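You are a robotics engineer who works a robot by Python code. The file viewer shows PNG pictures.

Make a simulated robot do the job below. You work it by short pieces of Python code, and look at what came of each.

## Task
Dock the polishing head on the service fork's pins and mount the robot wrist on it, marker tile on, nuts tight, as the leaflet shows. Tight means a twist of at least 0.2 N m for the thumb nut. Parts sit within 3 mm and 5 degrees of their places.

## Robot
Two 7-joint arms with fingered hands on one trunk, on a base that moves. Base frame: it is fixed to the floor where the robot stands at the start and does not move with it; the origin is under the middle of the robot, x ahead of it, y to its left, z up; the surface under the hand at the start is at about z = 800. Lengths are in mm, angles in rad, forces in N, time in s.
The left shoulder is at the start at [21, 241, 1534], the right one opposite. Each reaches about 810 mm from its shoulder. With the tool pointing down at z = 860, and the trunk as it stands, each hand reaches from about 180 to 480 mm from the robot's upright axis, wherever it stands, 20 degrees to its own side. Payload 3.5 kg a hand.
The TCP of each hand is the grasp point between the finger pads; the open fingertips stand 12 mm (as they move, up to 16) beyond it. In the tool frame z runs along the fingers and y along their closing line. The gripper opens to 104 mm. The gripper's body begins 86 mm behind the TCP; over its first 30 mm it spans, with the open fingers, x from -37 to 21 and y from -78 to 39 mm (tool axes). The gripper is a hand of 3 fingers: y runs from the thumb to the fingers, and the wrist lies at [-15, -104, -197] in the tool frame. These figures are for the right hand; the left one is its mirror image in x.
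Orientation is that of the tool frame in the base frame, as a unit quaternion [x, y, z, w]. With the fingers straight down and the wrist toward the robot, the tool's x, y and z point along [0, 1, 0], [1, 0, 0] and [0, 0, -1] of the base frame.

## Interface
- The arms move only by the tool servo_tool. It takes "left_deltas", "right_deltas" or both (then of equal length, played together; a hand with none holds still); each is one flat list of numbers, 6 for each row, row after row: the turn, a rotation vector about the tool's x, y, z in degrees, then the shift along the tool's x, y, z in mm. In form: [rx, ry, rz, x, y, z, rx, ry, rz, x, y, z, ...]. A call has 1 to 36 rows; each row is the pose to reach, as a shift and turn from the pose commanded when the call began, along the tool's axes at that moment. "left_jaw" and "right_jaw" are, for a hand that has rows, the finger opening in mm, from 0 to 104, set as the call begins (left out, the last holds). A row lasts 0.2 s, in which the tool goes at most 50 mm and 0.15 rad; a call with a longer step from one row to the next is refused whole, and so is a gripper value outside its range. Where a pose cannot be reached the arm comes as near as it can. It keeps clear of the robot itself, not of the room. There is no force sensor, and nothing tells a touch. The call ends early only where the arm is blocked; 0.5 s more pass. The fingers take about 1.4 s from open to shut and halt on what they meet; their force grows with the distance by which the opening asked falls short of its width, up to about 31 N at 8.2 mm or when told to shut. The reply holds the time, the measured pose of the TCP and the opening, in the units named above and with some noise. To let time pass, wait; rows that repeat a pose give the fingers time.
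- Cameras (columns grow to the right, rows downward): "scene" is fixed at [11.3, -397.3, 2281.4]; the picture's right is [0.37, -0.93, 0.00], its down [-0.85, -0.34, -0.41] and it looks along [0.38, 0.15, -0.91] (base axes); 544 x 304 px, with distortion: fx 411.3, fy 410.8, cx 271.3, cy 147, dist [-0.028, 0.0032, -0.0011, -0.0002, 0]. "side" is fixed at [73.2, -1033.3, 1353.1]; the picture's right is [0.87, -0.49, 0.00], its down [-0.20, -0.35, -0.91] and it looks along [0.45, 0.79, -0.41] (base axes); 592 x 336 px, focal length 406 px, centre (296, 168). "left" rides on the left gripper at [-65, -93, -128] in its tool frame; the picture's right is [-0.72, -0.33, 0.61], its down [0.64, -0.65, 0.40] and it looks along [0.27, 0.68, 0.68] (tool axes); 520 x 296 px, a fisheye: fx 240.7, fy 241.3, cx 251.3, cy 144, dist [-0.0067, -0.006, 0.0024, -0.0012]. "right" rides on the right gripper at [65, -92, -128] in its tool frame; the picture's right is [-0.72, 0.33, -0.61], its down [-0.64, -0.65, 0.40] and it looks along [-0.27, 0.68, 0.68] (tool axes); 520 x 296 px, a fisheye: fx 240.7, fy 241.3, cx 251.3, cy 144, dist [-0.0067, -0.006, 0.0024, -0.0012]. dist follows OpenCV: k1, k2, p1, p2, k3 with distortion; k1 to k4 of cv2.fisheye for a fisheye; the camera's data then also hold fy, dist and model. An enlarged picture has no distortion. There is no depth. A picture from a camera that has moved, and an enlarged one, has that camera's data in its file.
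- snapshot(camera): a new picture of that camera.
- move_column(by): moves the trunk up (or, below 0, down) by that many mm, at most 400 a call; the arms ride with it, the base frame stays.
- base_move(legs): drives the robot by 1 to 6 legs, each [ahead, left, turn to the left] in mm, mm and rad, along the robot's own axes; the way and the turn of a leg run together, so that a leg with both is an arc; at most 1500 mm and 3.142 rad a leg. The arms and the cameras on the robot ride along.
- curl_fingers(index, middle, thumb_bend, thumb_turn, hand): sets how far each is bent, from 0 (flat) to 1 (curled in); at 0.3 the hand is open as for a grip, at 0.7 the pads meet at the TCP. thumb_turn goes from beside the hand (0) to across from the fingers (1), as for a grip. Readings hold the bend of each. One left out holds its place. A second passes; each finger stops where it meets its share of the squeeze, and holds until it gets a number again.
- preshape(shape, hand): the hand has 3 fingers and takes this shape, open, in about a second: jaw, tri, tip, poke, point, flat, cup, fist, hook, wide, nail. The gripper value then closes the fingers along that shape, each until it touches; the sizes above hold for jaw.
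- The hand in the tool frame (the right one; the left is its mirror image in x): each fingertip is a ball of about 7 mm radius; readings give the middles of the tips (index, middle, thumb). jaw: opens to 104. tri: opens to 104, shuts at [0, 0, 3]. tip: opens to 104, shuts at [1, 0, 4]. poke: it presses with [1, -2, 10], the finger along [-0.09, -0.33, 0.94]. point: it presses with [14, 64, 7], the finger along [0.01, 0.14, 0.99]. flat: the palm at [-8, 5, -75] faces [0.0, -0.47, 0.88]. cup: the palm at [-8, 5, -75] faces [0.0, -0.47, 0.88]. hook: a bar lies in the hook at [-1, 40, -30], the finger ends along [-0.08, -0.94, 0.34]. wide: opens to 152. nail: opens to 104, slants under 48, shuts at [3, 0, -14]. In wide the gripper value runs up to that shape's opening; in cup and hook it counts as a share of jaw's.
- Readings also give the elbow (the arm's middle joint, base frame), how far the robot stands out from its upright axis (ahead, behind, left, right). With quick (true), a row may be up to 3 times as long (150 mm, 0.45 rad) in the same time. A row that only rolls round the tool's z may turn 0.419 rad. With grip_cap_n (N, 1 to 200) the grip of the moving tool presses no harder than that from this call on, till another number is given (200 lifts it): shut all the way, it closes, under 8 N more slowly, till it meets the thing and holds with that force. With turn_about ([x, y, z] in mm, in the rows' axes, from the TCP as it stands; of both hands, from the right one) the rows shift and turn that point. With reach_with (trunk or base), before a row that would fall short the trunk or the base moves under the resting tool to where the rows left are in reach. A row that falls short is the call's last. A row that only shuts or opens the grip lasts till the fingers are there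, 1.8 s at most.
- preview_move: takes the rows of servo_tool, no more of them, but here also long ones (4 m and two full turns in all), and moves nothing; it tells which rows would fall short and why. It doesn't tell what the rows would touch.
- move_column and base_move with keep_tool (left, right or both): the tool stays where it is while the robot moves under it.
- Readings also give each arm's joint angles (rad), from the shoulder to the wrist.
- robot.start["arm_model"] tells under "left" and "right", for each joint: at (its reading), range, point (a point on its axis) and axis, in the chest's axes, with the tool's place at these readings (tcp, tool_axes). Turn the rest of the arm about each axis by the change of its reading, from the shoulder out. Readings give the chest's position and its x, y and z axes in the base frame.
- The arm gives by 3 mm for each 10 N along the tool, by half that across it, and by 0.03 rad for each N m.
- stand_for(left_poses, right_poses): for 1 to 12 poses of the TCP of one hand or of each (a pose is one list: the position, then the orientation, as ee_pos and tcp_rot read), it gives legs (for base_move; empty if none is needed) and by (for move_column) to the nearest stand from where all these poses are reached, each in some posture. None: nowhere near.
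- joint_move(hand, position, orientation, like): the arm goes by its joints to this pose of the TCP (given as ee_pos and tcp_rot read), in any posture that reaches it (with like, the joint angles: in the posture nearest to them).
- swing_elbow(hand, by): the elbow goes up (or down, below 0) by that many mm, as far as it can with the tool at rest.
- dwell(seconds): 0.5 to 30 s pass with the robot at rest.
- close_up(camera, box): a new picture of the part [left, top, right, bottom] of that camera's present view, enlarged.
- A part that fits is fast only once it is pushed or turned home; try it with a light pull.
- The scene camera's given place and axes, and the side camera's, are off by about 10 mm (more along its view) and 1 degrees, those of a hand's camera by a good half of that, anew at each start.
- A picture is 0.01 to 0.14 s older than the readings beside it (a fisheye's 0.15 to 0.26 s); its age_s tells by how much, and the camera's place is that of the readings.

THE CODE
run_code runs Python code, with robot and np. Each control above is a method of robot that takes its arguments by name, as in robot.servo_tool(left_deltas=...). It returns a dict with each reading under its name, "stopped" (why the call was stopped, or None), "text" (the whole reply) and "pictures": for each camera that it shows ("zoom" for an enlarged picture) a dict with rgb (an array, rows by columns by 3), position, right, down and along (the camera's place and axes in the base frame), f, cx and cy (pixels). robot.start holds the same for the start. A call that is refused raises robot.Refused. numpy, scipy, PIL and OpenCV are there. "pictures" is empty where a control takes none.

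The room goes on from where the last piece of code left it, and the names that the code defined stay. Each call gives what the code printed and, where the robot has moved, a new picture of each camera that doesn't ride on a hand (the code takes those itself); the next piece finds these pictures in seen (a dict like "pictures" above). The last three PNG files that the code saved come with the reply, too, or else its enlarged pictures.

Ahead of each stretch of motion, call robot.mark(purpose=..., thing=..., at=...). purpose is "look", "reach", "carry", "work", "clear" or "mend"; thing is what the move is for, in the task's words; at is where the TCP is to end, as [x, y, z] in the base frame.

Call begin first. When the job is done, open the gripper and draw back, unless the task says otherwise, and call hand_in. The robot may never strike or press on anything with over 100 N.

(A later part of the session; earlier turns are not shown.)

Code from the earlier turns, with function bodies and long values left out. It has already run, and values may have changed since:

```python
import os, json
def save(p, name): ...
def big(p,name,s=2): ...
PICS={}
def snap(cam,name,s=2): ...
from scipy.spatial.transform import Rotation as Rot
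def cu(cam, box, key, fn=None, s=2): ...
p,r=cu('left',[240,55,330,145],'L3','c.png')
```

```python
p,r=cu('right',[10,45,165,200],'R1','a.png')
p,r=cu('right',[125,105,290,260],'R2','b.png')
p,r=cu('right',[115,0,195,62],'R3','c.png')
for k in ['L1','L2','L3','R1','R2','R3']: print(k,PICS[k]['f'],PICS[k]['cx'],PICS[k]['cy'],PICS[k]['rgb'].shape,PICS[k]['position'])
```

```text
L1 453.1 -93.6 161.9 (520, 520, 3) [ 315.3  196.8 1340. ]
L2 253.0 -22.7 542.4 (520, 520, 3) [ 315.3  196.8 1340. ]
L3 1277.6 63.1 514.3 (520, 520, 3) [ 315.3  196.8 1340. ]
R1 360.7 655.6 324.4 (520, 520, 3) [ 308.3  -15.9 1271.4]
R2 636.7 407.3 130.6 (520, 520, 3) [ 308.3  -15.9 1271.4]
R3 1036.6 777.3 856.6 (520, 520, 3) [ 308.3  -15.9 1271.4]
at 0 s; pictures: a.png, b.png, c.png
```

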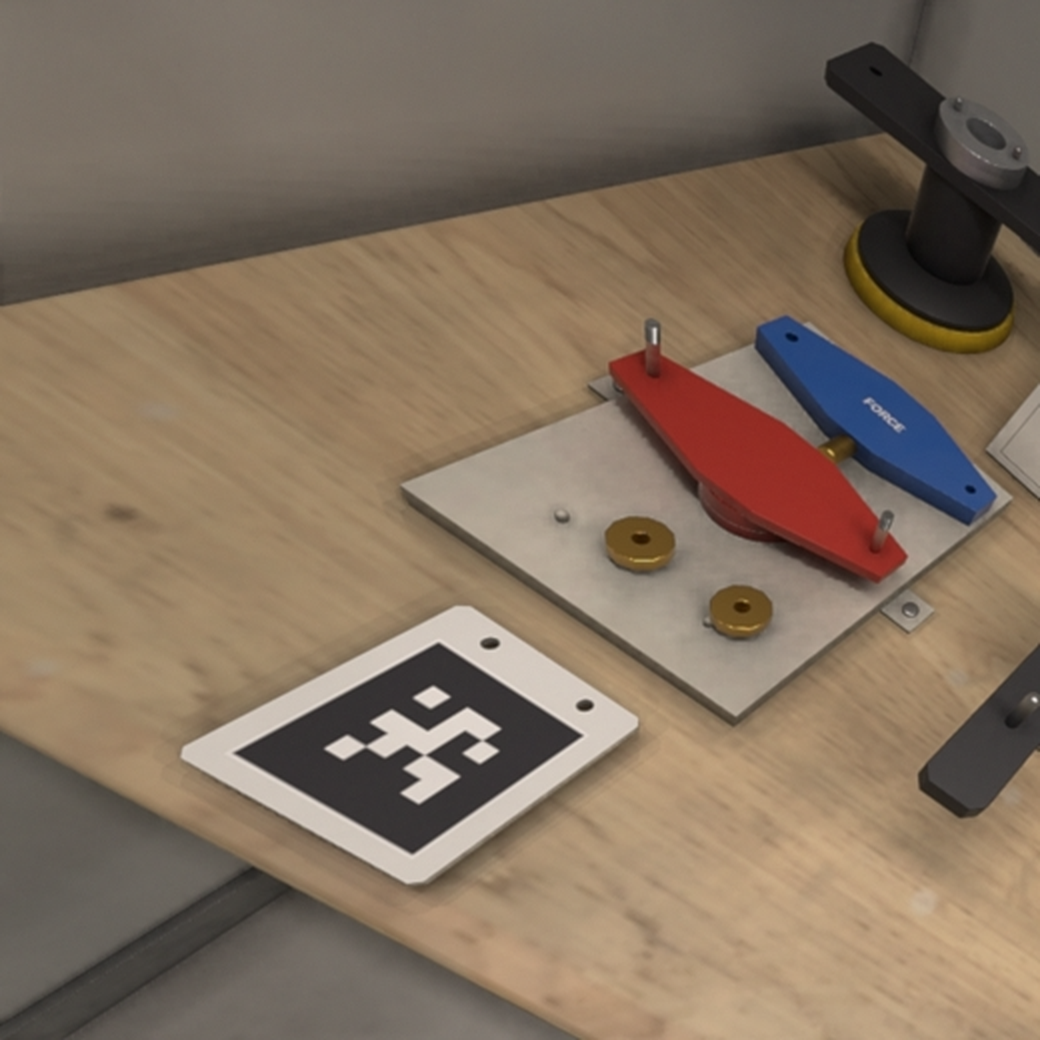

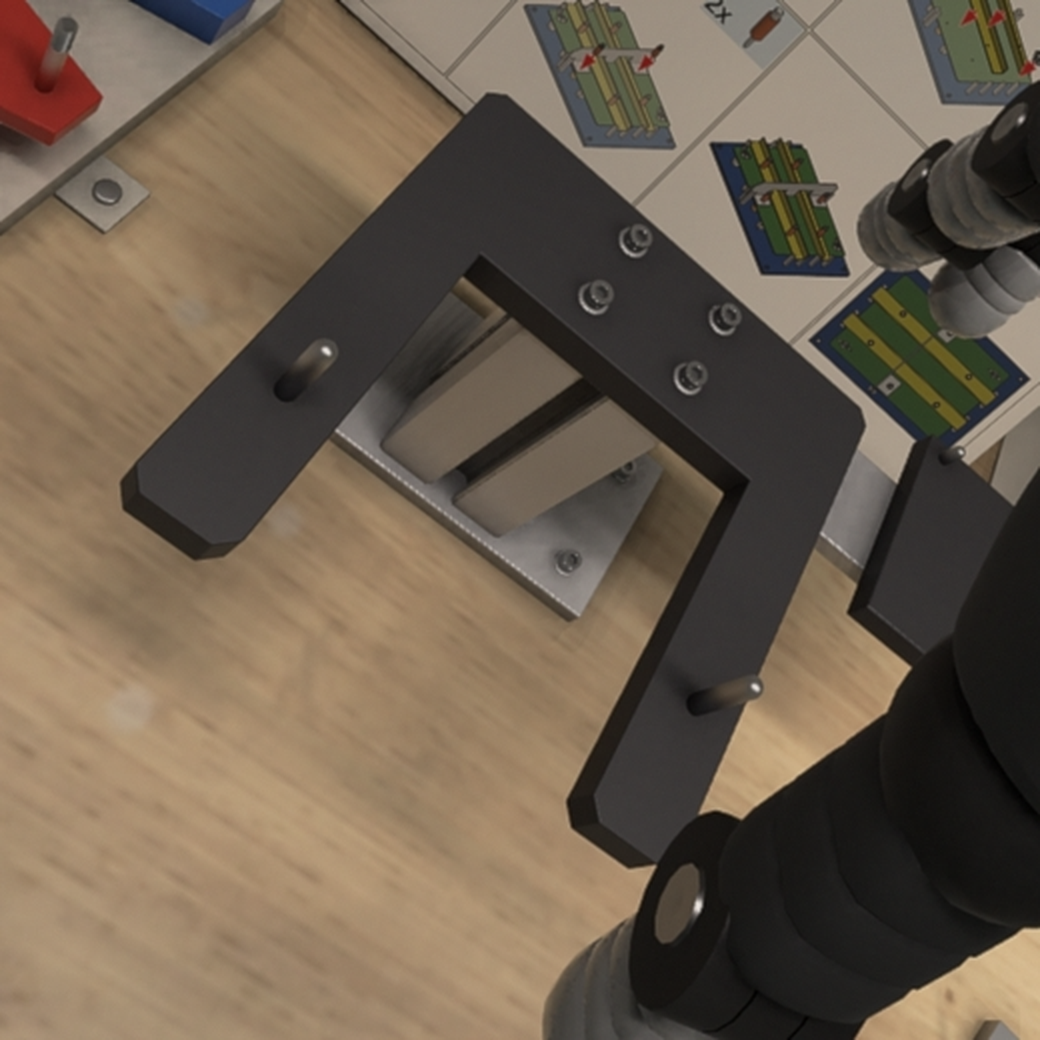

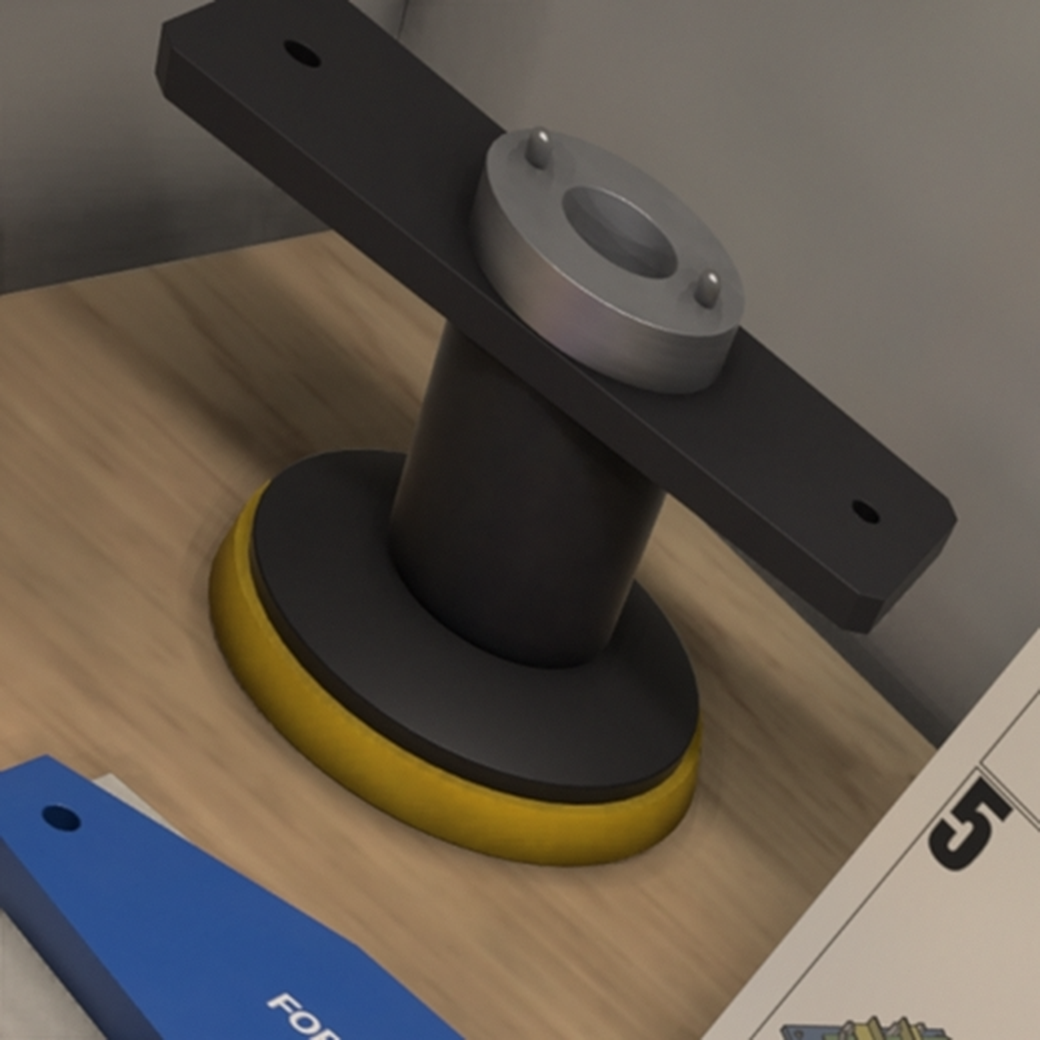

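```python
cu('scene',[160,52,230,102],'S1')
cu('scene',[145,102,225,162],'S2')
cu('scene',[210,125,300,190],'S3')
cu('side',[175,125,285,190],'D1')
cu('side',[230,130,340,210],'D2')
cu('side',[240,205,350,290],'D3')
cu('scene',[140,150,210,200],'S4','a.png')
cu('scene',[280,198,345,252],'S5','b.png')
cu('side',[260,95,330,150],'D4','c.png')
```

```text
at 0 s; pictures: a.png, b.png, c.png
```

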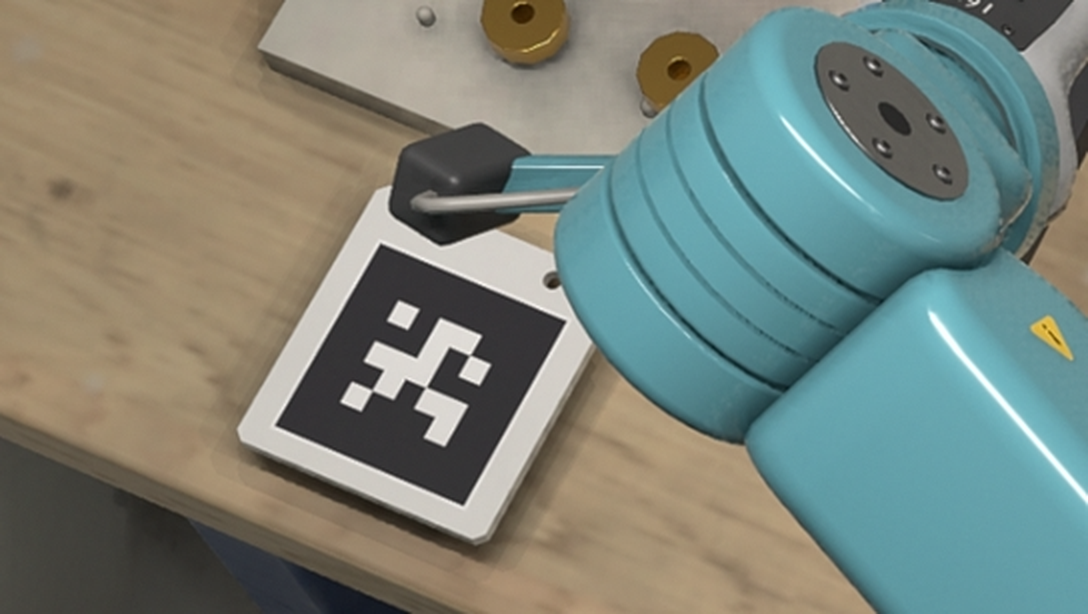

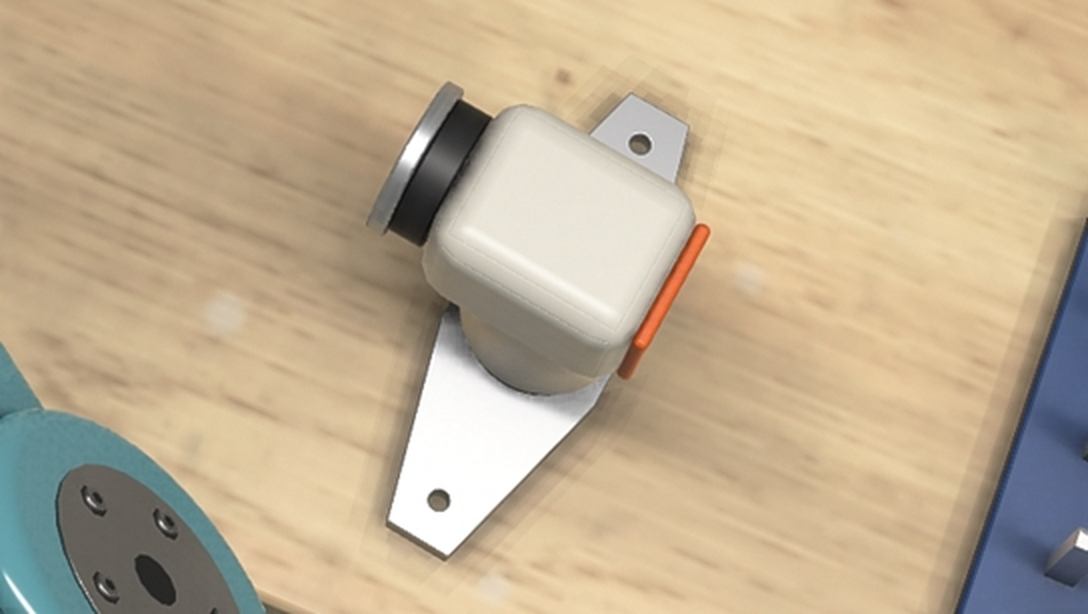

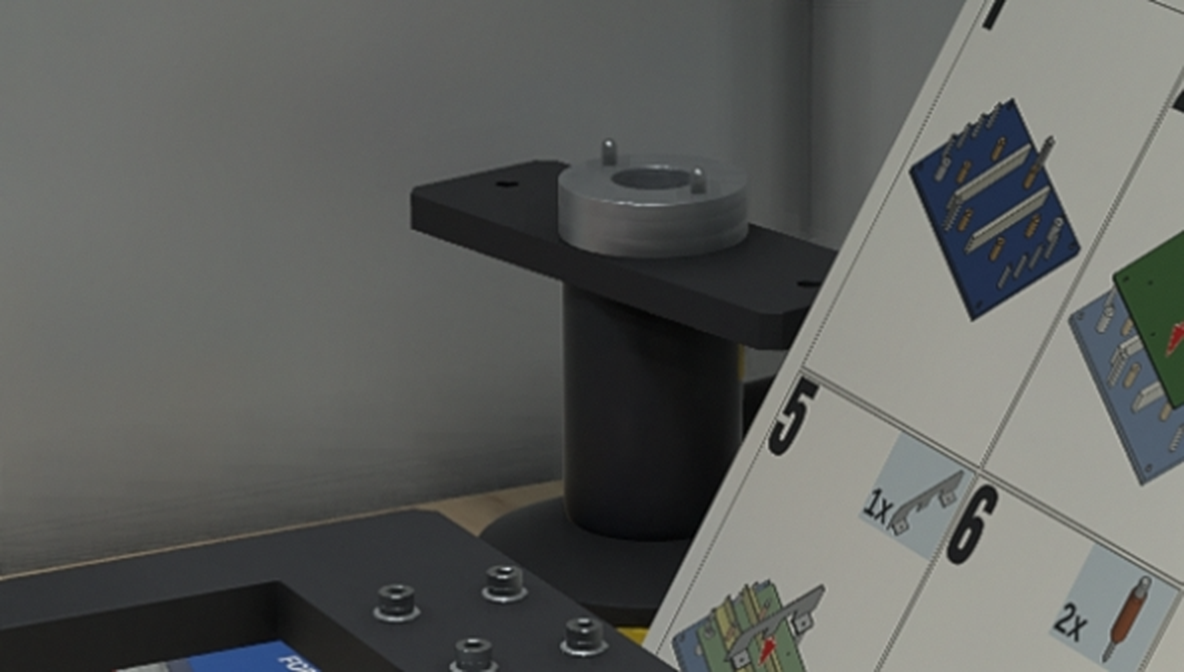

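```python
from scipy.optimize import least_squares
np.set_printoptions(precision=2,suppress=True,linewidth=160)
OBS={}
def ob(name,**kw):
    OBS.setdefault(name,{}).update(kw)
ob('hhL',S1=(271,175),L3=(175,721),R3=(302,53),D4=(507,184))
ob('hhR',S1=(696,248),L3=(574,260),R3=(866,512),D4=(809,284))
ob('hring',S1=(475,180),L3=(333,454),R3=(620,232),D4=(654,178))
ob('hpL',S1=(409,158),L3=(259,509),R3=(541,131),D4=(609,141))
ob('hpR',S1=(538,180),L3=(379,367),R3=(711,275),D4=(699,170))
ob('bL',S2=(476,111),L1=(88,332),R1=(791,338),R3=(62,818))
ob('bR',S2=(786,233),L1=(280,188),R1=(970,489))
ob('rLt',S2=(335,232),L1=(135,409),R1=(653,323),D1=(692,92))
ob('rRt',S2=(660,361),L1=(376,238),R1=(887,514),R2=(68,22))
ob('rLb',S2=(354,278),L1=(157,432),R1=(653,372))
ob('rRb',S2=(673,406),L1=(388,273),R1=(877,548),D1=(851,329),R2=(45,86))
ob('n1',S2=(423,501),L1=(356,475),R1=(640,538),D1=(576,344),S4=(522,12))
ob('n2',S2=(554,548),L1=(457,406),R1=(742,606),D1=(640,400),S4=(679,68))
ob('tNL',S2=(204,531),L1=(277,636),R1=(402,487),D1=(396,336),S4=(258,48))
ob('tNR',L1=(611,439),R1=(736,717),D1=(561,519))
ob('tFR',S2=(869,201),L1=(277,155),R1=(1012,497))
ob('tFL',S2=(491,54),L1=(54,326),R3=(110,773))
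ob('mFL',S4=(382,243),L1=(485,641),R1=(440,642),D1=(319,411))
ob('mFR',S4=(566,321),L1=(634,560),R1=(584,735),D1=(378,487))
ob('mNR',S4=(464,505),L1=(797,710),R1=(412,854),D1=(166,526))
ob('mNL',S4=(276,426),L1=(621,794),R1=(232,752),D1=(116,450))
ob('mhL',L1=(489,607),R1=(490,643),D1=(361,417))
ob('mhR',L1=(587,552),R1=(585,705),D1=(402,467),S4=(551,281))
ob('fpLt',D1=(730,98),L2=(545,909),R2=(326,346),D2=(241,38))
ob('fpLb',D1=(734,203),L1=(850,66),R2=(287,390),D2=(245,121),L2=(535,938))
ob('fpRt',S3=(504,450),D1=(940,266),D2=(413,176),L2=(870,690),R2=(757,686))
ob('fpRb',S3=(506,478),D1=(944,381),D2=(416,266),L2=(830,743),R2=(698,704))
ob('fiL',D1=(1000,182),D2=(462,105),R2=(481,254),L2=(449,877),D4=(279,581))
ob('fiR',S3=(546,299),D2=(605,209),R2=(748,481),L2=(624,742))
ob('s1',S3=(409,131),D2=(615,98),R2=(640,236),L2=(438,810),D4=(504,570))
ob('s2',S3=(505,169),D2=(668,135),R2=(729,314),L2=(498,764),D4=(584,622))
ob('s3',S3=(377,191),D2=(540,112),R2=(600,292),L2=(479,823),D4=(396,589))
ob('s4',S3=(474,230),D2=(594,149),R2=(694,374),L2=(542,775),D4=(473,643))
ob('tpL',S3=(778,213),D2=(893,226),R2=(959,452),L2=(624,629))
ob('tpR',S3=(886,256),D2=(969,274),L2=(702,568))
ob('shNL',S3=(686,375),D2=(677,290),L2=(747,669))
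ob('shNR',S3=(833,430),D2=(771,364),L2=(876,575))
ob('shFR',S3=(910,257),D2=(999,311))
ob('wN',S5=(438,500),D3=(363,553))
ob('wF',S5=(640,144),D3=(838,446))
CAMS=['scene','side','left','right']
CAL={c:np.zeros(6) for c in CAMS}
def campose(p,cal=None):
    cal=CAL if cal is None else cal
    R=np.array([p['right'],p['down'],p['along']]).T
    u,_,vt=np.linalg.svd(R); R=u@vt
    d=cal[p['cam']]
    return np.array(p['position'])+R@d[3:], R@Rot.from_rotvec(d[:3]).as_matrix()
def ray(p,uv,s=2,cal=None):
    if isinstance(p,str): p=PICS[p]
    o,R=campose(p,cal)
    x=((uv[0]+.5)/s-.5-p['cx'])/p['f']; y=((uv[1]+.5)/s-.5-p['cy'])/p['f']
    d=R@np.array([x,y,1.]); return o,d/np.linalg.norm(d)
def proj(p,X,s=2,cal=None):
    if isinstance(p,str): p=PICS[p]
    o,R=campose(p,cal); c=(np.asarray(X,float)-o)@R
    return np.stack([(c[...,0]/c[...,2]*p['f']+p['cx']+.5)*s-.5,(c[...,1]/c[...,2]*p['f']+p['cy']+.5)*s-.5],-1)
def tri(obs,cal=None):
    A=np.zeros((3,3));b=np.zeros(3)
    for k,uv in obs.items():
        o,d=ray(k,uv,cal=cal); M=np.eye(3)-np.outer(d,d); A+=M;b+=M@o
    return np.linalg.solve(A,b)
def onz(p,uv,z):
    o,d=ray(p,uv); return o+d*(z-o[2])/d[2]
PTS={}
LEVEL=[('hhL','hhR'),('bL','bR'),('mFL','mNR'),('mFR','mNL'),('tNL','tFR'),('tNR','tFL'),('tNL','tNR'),('fiL','fiR'),('fpLb','fpRb'),('fpLb','fiL'),('s1','s4'),('s2','s3'),('wN','wF'),('n1','n2')]
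def BA(extra=None,verbose=True):
    names=[n for n in OBS if len(OBS[n])>=2]
    x0=np.concatenate([CAL[c] for c in CAMS]+[tri(OBS[n]) for n in names])
    def res(x):
        cal={c:x[6*i:6*i+6] for i,c in enumerate(CAMS)}
        P={n:x[24+3*i:27+3*i] for i,n in enumerate(names)}
        cp={}
        r=[]
        for n in names:
            for k,uv in OBS[n].items():
                p=PICS[k]
                if k not in cp: cp[k]=campose(p,cal)
                o,R=cp[k]; c=(P[n]-o)@R
                e=np.array([(c[0]/c[2]*p['f']+p['cx']+.5)*2-.5-uv[0],(c[1]/c[2]*p['f']+p['cy']+.5)*2-.5-uv[1]])
                r.extend(e/2.0)
        for c in CAMS:
            s=(np.radians(1),10) if c in('scene','side') else (np.radians(.55),5.5)
            r.extend(cal[c][:3]/s[0]*1.7); r.extend(cal[c][3:]/s[1]*1.7)
        for a,b in LEVEL:
            if a in P and b in P: r.append((P[a][2]-P[b][2])/0.3)
        if extra: r.extend(extra(cal,P))
        return np.array(r)
    s=least_squares(res,x0,loss='soft_l1',x_scale=np.concatenate([[.01]*3+[5]*3]*4+[[5]*3]*len(names)))
    for i,c in enumerate(CAMS): CAL[c]=s.x[6*i:6*i+6]
    for i,n in enumerate(names): PTS[n]=s.x[24+3*i:27+3*i]
    if verbose:
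        for c in CAMS: print(c,np.degrees(CAL[c][:3]),CAL[c][3:])
        for n in names: print(n,PTS[n],{k:round(float(np.linalg.norm(proj(k,PTS[n])-uv)),1) for k,uv in OBS[n].items()})
BA()
```

```text
scene [ 1.09  0.94 -0.24] [-2.31  3.26 -1.93]
side [ 0.52 -0.37  0.  ] [-1.95 -0.09 -0.55]
left [-0.13  0.04 -0.46] [4.89 0.16 6.36]
right [-0.01 -0.26  0.36] [ 2.28 -3.3  -2.54]
hhL [783.44 304.67 935.83] {'S1': 0.4, 'L3': 1.2, 'R3': 0.7, 'D4': 1.3}
hhR [809.1  165.13 935.79] {'S1': 0.9, 'L3': 0.8, 'R3': 1.6, 'D4': 1.2}
hring [796.25 234.8  952.7 ] {'S1': 0.3, 'L3': 0.3, 'R3': 0.3, 'D4': 0.3}
hpL [791.72 255.22 959.88] {'S1': 1.8, 'L3': 1.6, 'R3': 1.7, 'D4': 0.9}
hpR [799.57 213.98 959.62] {'S1': 2.9, 'L3': 0.5, 'R3': 2.0, 'D4': 0.5}
bL [640.59 225.37 847.44] {'S2': 1.5, 'L1': 0.6, 'R1': 1.1, 'R3': 0.7}
bR [636.98  91.   847.44] {'S2': 0.3, 'L1': 0.5, 'R1': 0.1}
rLt [551.24 227.49 901.38] {'S2': 0.2, 'L1': 0.2, 'R1': 0.2, 'D1': 0.1}
rRt [547.68  92.92 901.85] {'S2': 1.0, 'L1': 0.3, 'R1': 1.3, 'R2': 0.8}
rLb [551.64 228.52 864.15] {'S2': 1.6, 'L1': 2.2, 'R1': 0.4}
rRb [547.96  92.83 863.86] {'S2': 1.9, 'L1': 1.9, 'R1': 2.2, 'D1': 0.9, 'R2': 1.4}
n1 [484.12 169.06 844.62] {'S2': 0.8, 'L1': 0.5, 'R1': 0.7, 'D1': 0.3, 'S4': 0.1}
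n2 [485.06 115.1  844.63] {'S2': 0.8, 'L1': 0.9, 'R1': 0.1, 'D1': 0.1, 'S4': 0.3}
tNL [448.12 246.75 827.11] {'S2': 0.6, 'L1': 0.8, 'R1': 1.9, 'D1': 0.8, 'S4': 1.3}
tNR [444.    79.21 827.11] {'L1': 2.4, 'R1': 1.5, 'D1': 1.6}
tFR [670.78  73.63 827.13] {'S2': 0.4, 'L1': 1.1, 'R1': 0.7}
tFL [675.31 241.33 827.13] {'S2': 0.5, 'L1': 0.9, 'R3': 0.7}
mFL [401.09 176.58 835.79] {'S4': 0.6, 'L1': 0.9, 'R1': 0.6, 'D1': 0.9}
mFR [399.25 112.39 835.25] {'S4': 0.7, 'L1': 0.3, 'R1': 1.1, 'D1': 1.4}
mNR [334.81 113.95 835.8 ] {'S4': 0.8, 'L1': 0.4, 'R1': 0.5, 'D1': 0.6}
mNL [336.53 178.61 835.28] {'S4': 1.0, 'L1': 0.3, 'R1': 1.7, 'D1': 1.7}
mhL [411.02 166.06 835.49] {'L1': 0.1, 'R1': 0.2, 'D1': 0.1}
mhR [409.79 122.55 835.32] {'L1': 0.5, 'R1': 0.8, 'D1': 0.2, 'S4': 1.4}
fpLt [465.75 -24.45 988.3 ] {'D1': 0.8, 'L2': 2.0, 'R2': 1.0, 'D2': 0.6}
fpLb [465.65 -24.74 958.33] {'D1': 1.2, 'L1': 1.2, 'R2': 0.7, 'D2': 2.4, 'L2': 3.6}
fpRt [ 461.83 -166.66  988.2 ] {'S3': 1.3, 'D1': 0.4, 'D2': 1.5, 'L2': 1.2, 'R2': 0.4}
fpRb [ 462.17 -166.44  958.4 ] {'S3': 2.2, 'D1': 1.7, 'D2': 1.0, 'L2': 2.5, 'R2': 1.9}
fiL [536.5  -43.02 957.85] {'D1': 1.5, 'D2': 0.9, 'R2': 1.9, 'L2': 4.3, 'D4': 1.1}
fiR [ 533.99 -151.98  957.81] {'S3': 0.9, 'D2': 0.3, 'R2': 2.5, 'L2': 1.5}
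s1 [577.14 -78.35 963.94] {'S3': 1.4, 'D2': 0.6, 'R2': 0.4, 'L2': 1.7, 'D4': 0.9}
s2 [ 576.04 -117.98  964.02] {'S3': 1.9, 'D2': 1.6, 'R2': 0.8, 'L2': 0.7, 'D4': 2.1}
s3 [549.34 -77.53 964.  ] {'S3': 0.5, 'D2': 0.6, 'R2': 0.4, 'L2': 1.6, 'D4': 1.6}
s4 [ 548.37 -117.25  963.92] {'S3': 1.4, 'D2': 0.4, 'R2': 1.6, 'L2': 1.1, 'D4': 1.6}
tpL [ 596.94 -220.69  963.71] {'S3': 0.5, 'D2': 0.6, 'R2': 0.7, 'L2': 0.8}
tpR [ 595.57 -264.49  964.02] {'S3': 0.8, 'D2': 0.8, 'L2': 0.4}
shNL [ 527.21 -210.71  953.19] {'S3': 1.1, 'D2': 0.7, 'L2': 0.8}
shNR [ 525.49 -269.81  953.05] {'S3': 3.6, 'D2': 1.9, 'L2': 0.8}
shFR [ 602.49 -271.58  953.49] {'S3': 1.4, 'D2': 1.1}
wN [ 346.45 -411.13  818.69] {'S5': 0.4, 'D3': 0.4}
wF [ 479.12 -433.55  818.69] {'S5': 0.0, 'D3': 0.0}
at 0 s; pictures: none, as the robot has not moved
```

```python
cu('scene',[90,0,370,200],'S6','a.png')
cu('side',[0,0,340,336],'D5','b.png')
cu('side',[290,60,450,170],'D6','c.png')
```

```text
at 0 s; pictures: a.png, b.png, c.png
```

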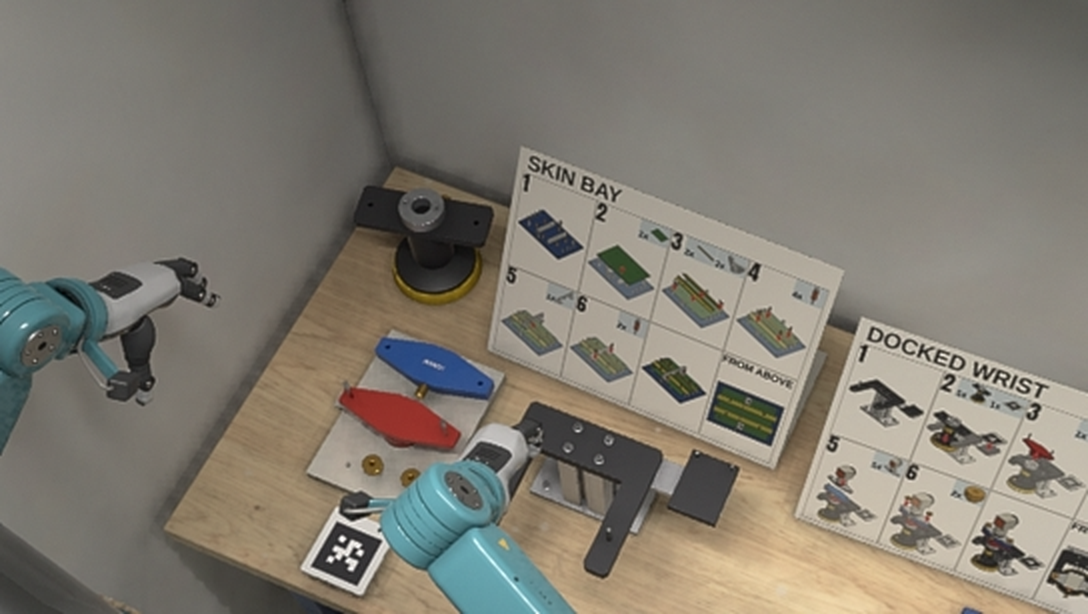

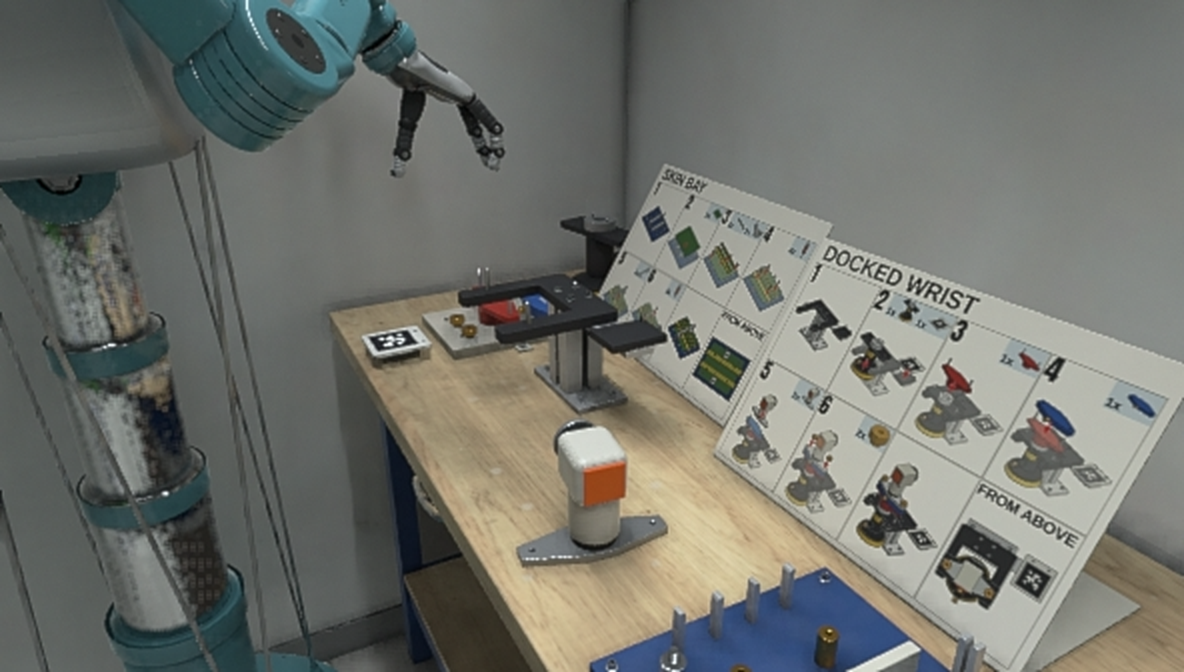

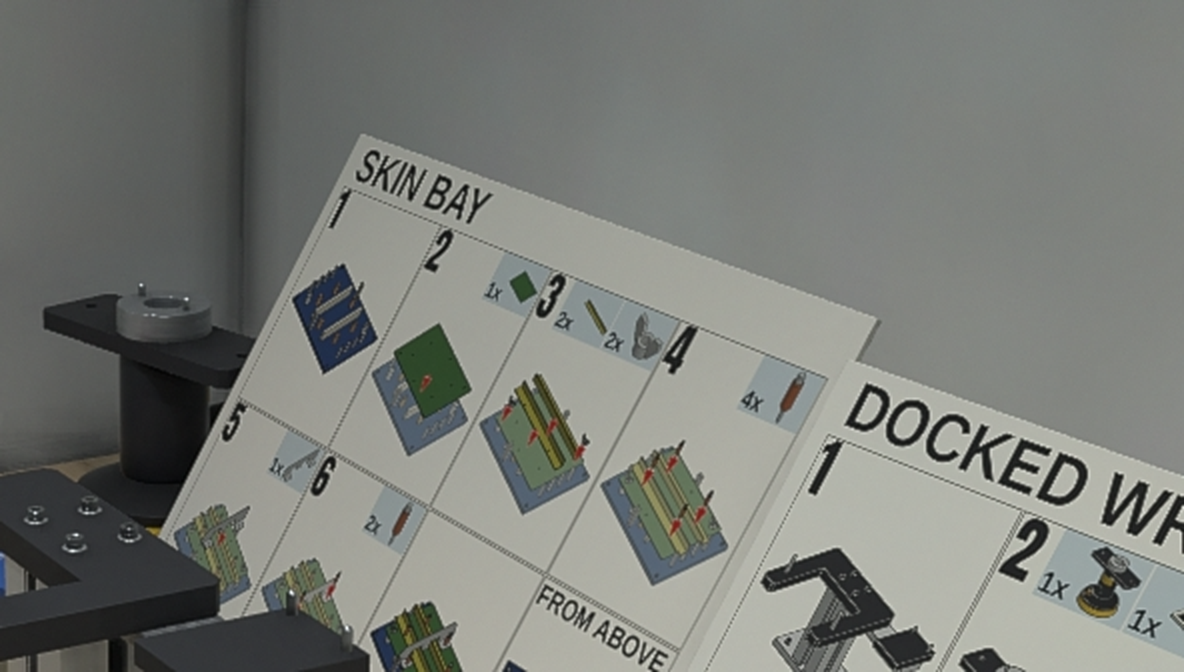

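```python
def T(name,**o):
    X=tri(o); print(name,X,{k:round(float(np.linalg.norm(proj(k,X)-uv)),1) for k,uv in o.items()}); return X
T('skinTL',S6=(521,147),D6=(360,134),L2=(7,790))
T('skinTR',S6=(843,271),D6=(876,318),L2=(424,373))
T('skinBL',S2=(812,125),L1=(197,182),R1=(988,449))
T('dockTL',S6=(861,318),L2=(549,295),D5=(823,238))
T('dockBL',S6=(796,514),D5=(714,455))
T('benchNL',S6=(165,528),D5=(330,313))
T('benchFL',S1=(373,23),L3=(116,788))
ob('skinTL',S6=(521,147),D6=(360,134),L2=(7,790)); ob('skinTR',S6=(843,271),D6=(876,318),L2=(424,373))
ob('knot',S4=(60,188),L1=(296,803),R1=(120,513),D1=(185,376)); T('knot',**OBS['knot'])
ob('knot2',S5=(563,76),D3=(823,401)); T('knot2',**OBS['knot2'])
# wall corner
for uv in [(345,10),(390,165)]:
    for uv2 in [(628,10),(626,200)]:
        pass
o,d=ray('D6',(243,100)); o2,d2=ray('S6',(350,30))
t=np.linalg.solve(np.array([d[:2],-d2[:2]]).T,(o2-o)[:2]); print('wall corner',o+d*t[0],o2+d2*t[1])
def ony(p,uv,y):
    o,d=ray(p,uv); return o+d*(y-o[1])/d[1]
for uv in [(200,140),(100,175),(165,330),(55,350),(245,590),(330,665),(305,650)]: print(uv,ony('D5',uv,0))
T('right thumb',D5=(398,168),R2=(600,1000))
# head details
for nm,uv in dict(c1=(246,103),c2=(267,97),c3=(753,181),c4=(767,199),c5=(728,318),c6=(706,329),c7=(213,246),c8=(202,231)).items(): print(nm,onz('S1',uv,935.8))
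for uv in [(385,185),(566,172),(436,181),(515,178)]: print(onz('S1',uv,952.7))
def q_of(yaw,tilt=0):
    y=np.array([np.cos(yaw),np.sin(yaw),0]); z=np.array([0,0,-1.]); x=np.cross(y,z)
    R=np.array([x,y,z]).T@Rot.from_rotvec([tilt,0,0]).as_matrix()
    return R
def quat(R): return list(Rot.from_matrix(R).as_quat())
for yaw in [-90,-80,-60,-45,0]:
    print(yaw,robot.stand_for(left_poses=[[796,235,946]+quat(q_of(np.radians(yaw))),[796,235,1050]+quat(q_of(np.radians(yaw)))])['text'])
```

```text
skinTL [ 846.29  105.08 1073.45] {'S6': 0.7, 'D6': 1.6, 'L2': 0.8}
skinTR [ 825.54 -308.1  1071.84] {'S6': 0.8, 'D6': 1.0, 'L2': 1.5}
skinBL [699.38 113.05 817.15] {'S2': 2.8, 'L1': 1.2, 'R1': 0.8}
dockTL [ 773.63 -345.37 1071.58] {'S6': 0.6, 'L2': 0.5, 'D5': 0.7}
dockBL [ 630.61 -345.66  811.38] {'S6': 1.6, 'D5': 1.6}
benchNL [320.12 381.9  809.99] {'S6': 0.6, 'D5': 0.4}
benchFL [931.42 368.97 806.14] {'S1': 0.0, 'L3': 0.0}
knot [387.24 288.72 810.04] {'S4': 0.9, 'L1': 1.6, 'R1': 1.4, 'D1': 0.6}
knot2 [ 494.59 -402.83  808.82] {'S5': 0.6, 'D3': 0.7}
wall corner [ 944.36  389.51 1034.91] [ 944.36  389.51 1058.15]
(200, 140) [ 137.69    0.   1191.07]
(100, 175) [  32.3     0.   1162.62]
(165, 330) [ 59.83   0.   972.88]
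(55, 350) [-53.36   0.   971.95]
(245, 590) [ 84.01   0.   568.47]
(330, 665) [177.76   0.   381.16]
(305, 650) [146.43   0.   426.99]
right thumb [ 339.63  -77.21 1152.04] {'D5': 0.3, 'R2': 3.7}
c1 [805.76 325.37 935.8 ]
c2 [810.47 320.16 935.8 ]
c3 [839.92 159.55 935.8 ]
c4 [835.2  152.38 935.8 ]
c5 [788.61 144.47 935.8 ]
c6 [782.15 149.18 935.8 ]
c7 [751.59 309.18 935.8 ]
c8 [755.45 315.15 935.8 ]
[783.81 260.56 952.7 ]
[810.11 209.37 952.7 ]
[791.33 246.21 952.7 ]
[801.87 223.41 952.7 ]
-90 legs: [[75.0, 150.0, 0.0], [0.0, 0.0, -1.047]]
by: -400.0
-80 legs: [[75.0, 150.0, 0.0], [0.0, 0.0, -1.047]]
by: -400.0
-60 legs: [[75.0, 150.0, 0.0], [0.0, 0.0, -1.047]]
by: -300.0
-45 legs: [[75.0, 75.0, 0.0], [0.0, 0.0, -0.524]]
by: -400.0
0 legs: [[75.0, 0.0, 0.0], [0.0, 0.0, -0.524]]
by: -300.0
at 0 s; pictures: scene, side
```

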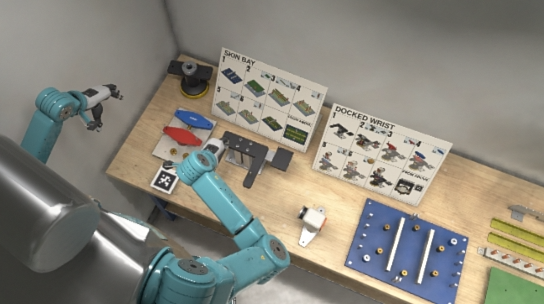

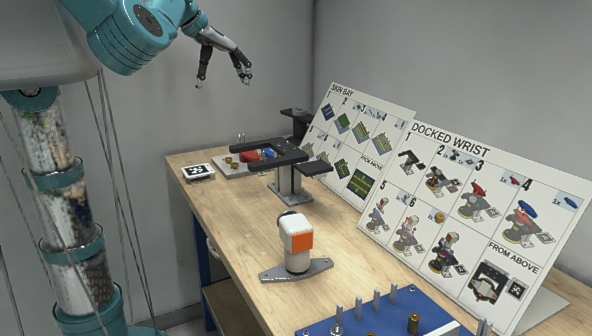

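```python
for k,uv in [('D5',(403,632)),('D5',(335,655)),('L1',(470,1040)),('L1',(428,978)),('L1',(495,1040)),('R1',(0,1020)),('R1',(250,868)),('R1',(290,887)),('R1',(60,1040))]:
    print(k,uv,onz(k,uv,0),onz(k,uv,80))
cu('left',[330,200,520,296],'L4','a.png')
cu('right',[0,150,170,296],'R4','b.png')
cu('scene',[100,150,330,304],'S7','c.png')
```

```text
D5 (403, 632) [386.85 422.53   0.  ] [368.2  336.51  80.  ]
D5 (335, 655) [235.65 428.53   0.  ] [225.93 342.16  80.  ]
L1 (470, 1040) [252.86 421.52   0.  ] [256.77 407.93  80.  ]
L1 (428, 978) [307.74 421.15   0.  ] [308.35 407.58  80.  ]
L1 (495, 1040) [245.47 400.69   0.  ] [249.82 388.34  80.  ]
R1 (0, 1020) [151.22 446.44   0.  ] [161.15 417.52  80.  ]
R1 (250, 868) [311.94 439.28   0.  ] [311.79 410.81  80.  ]
R1 (290, 887) [312.56 402.25   0.  ] [312.37 376.11  80.  ]
R1 (60, 1040) [153.83 404.99   0.  ] [163.59 378.67  80.  ]
at 0 s; pictures: a.png, b.png, c.png
```

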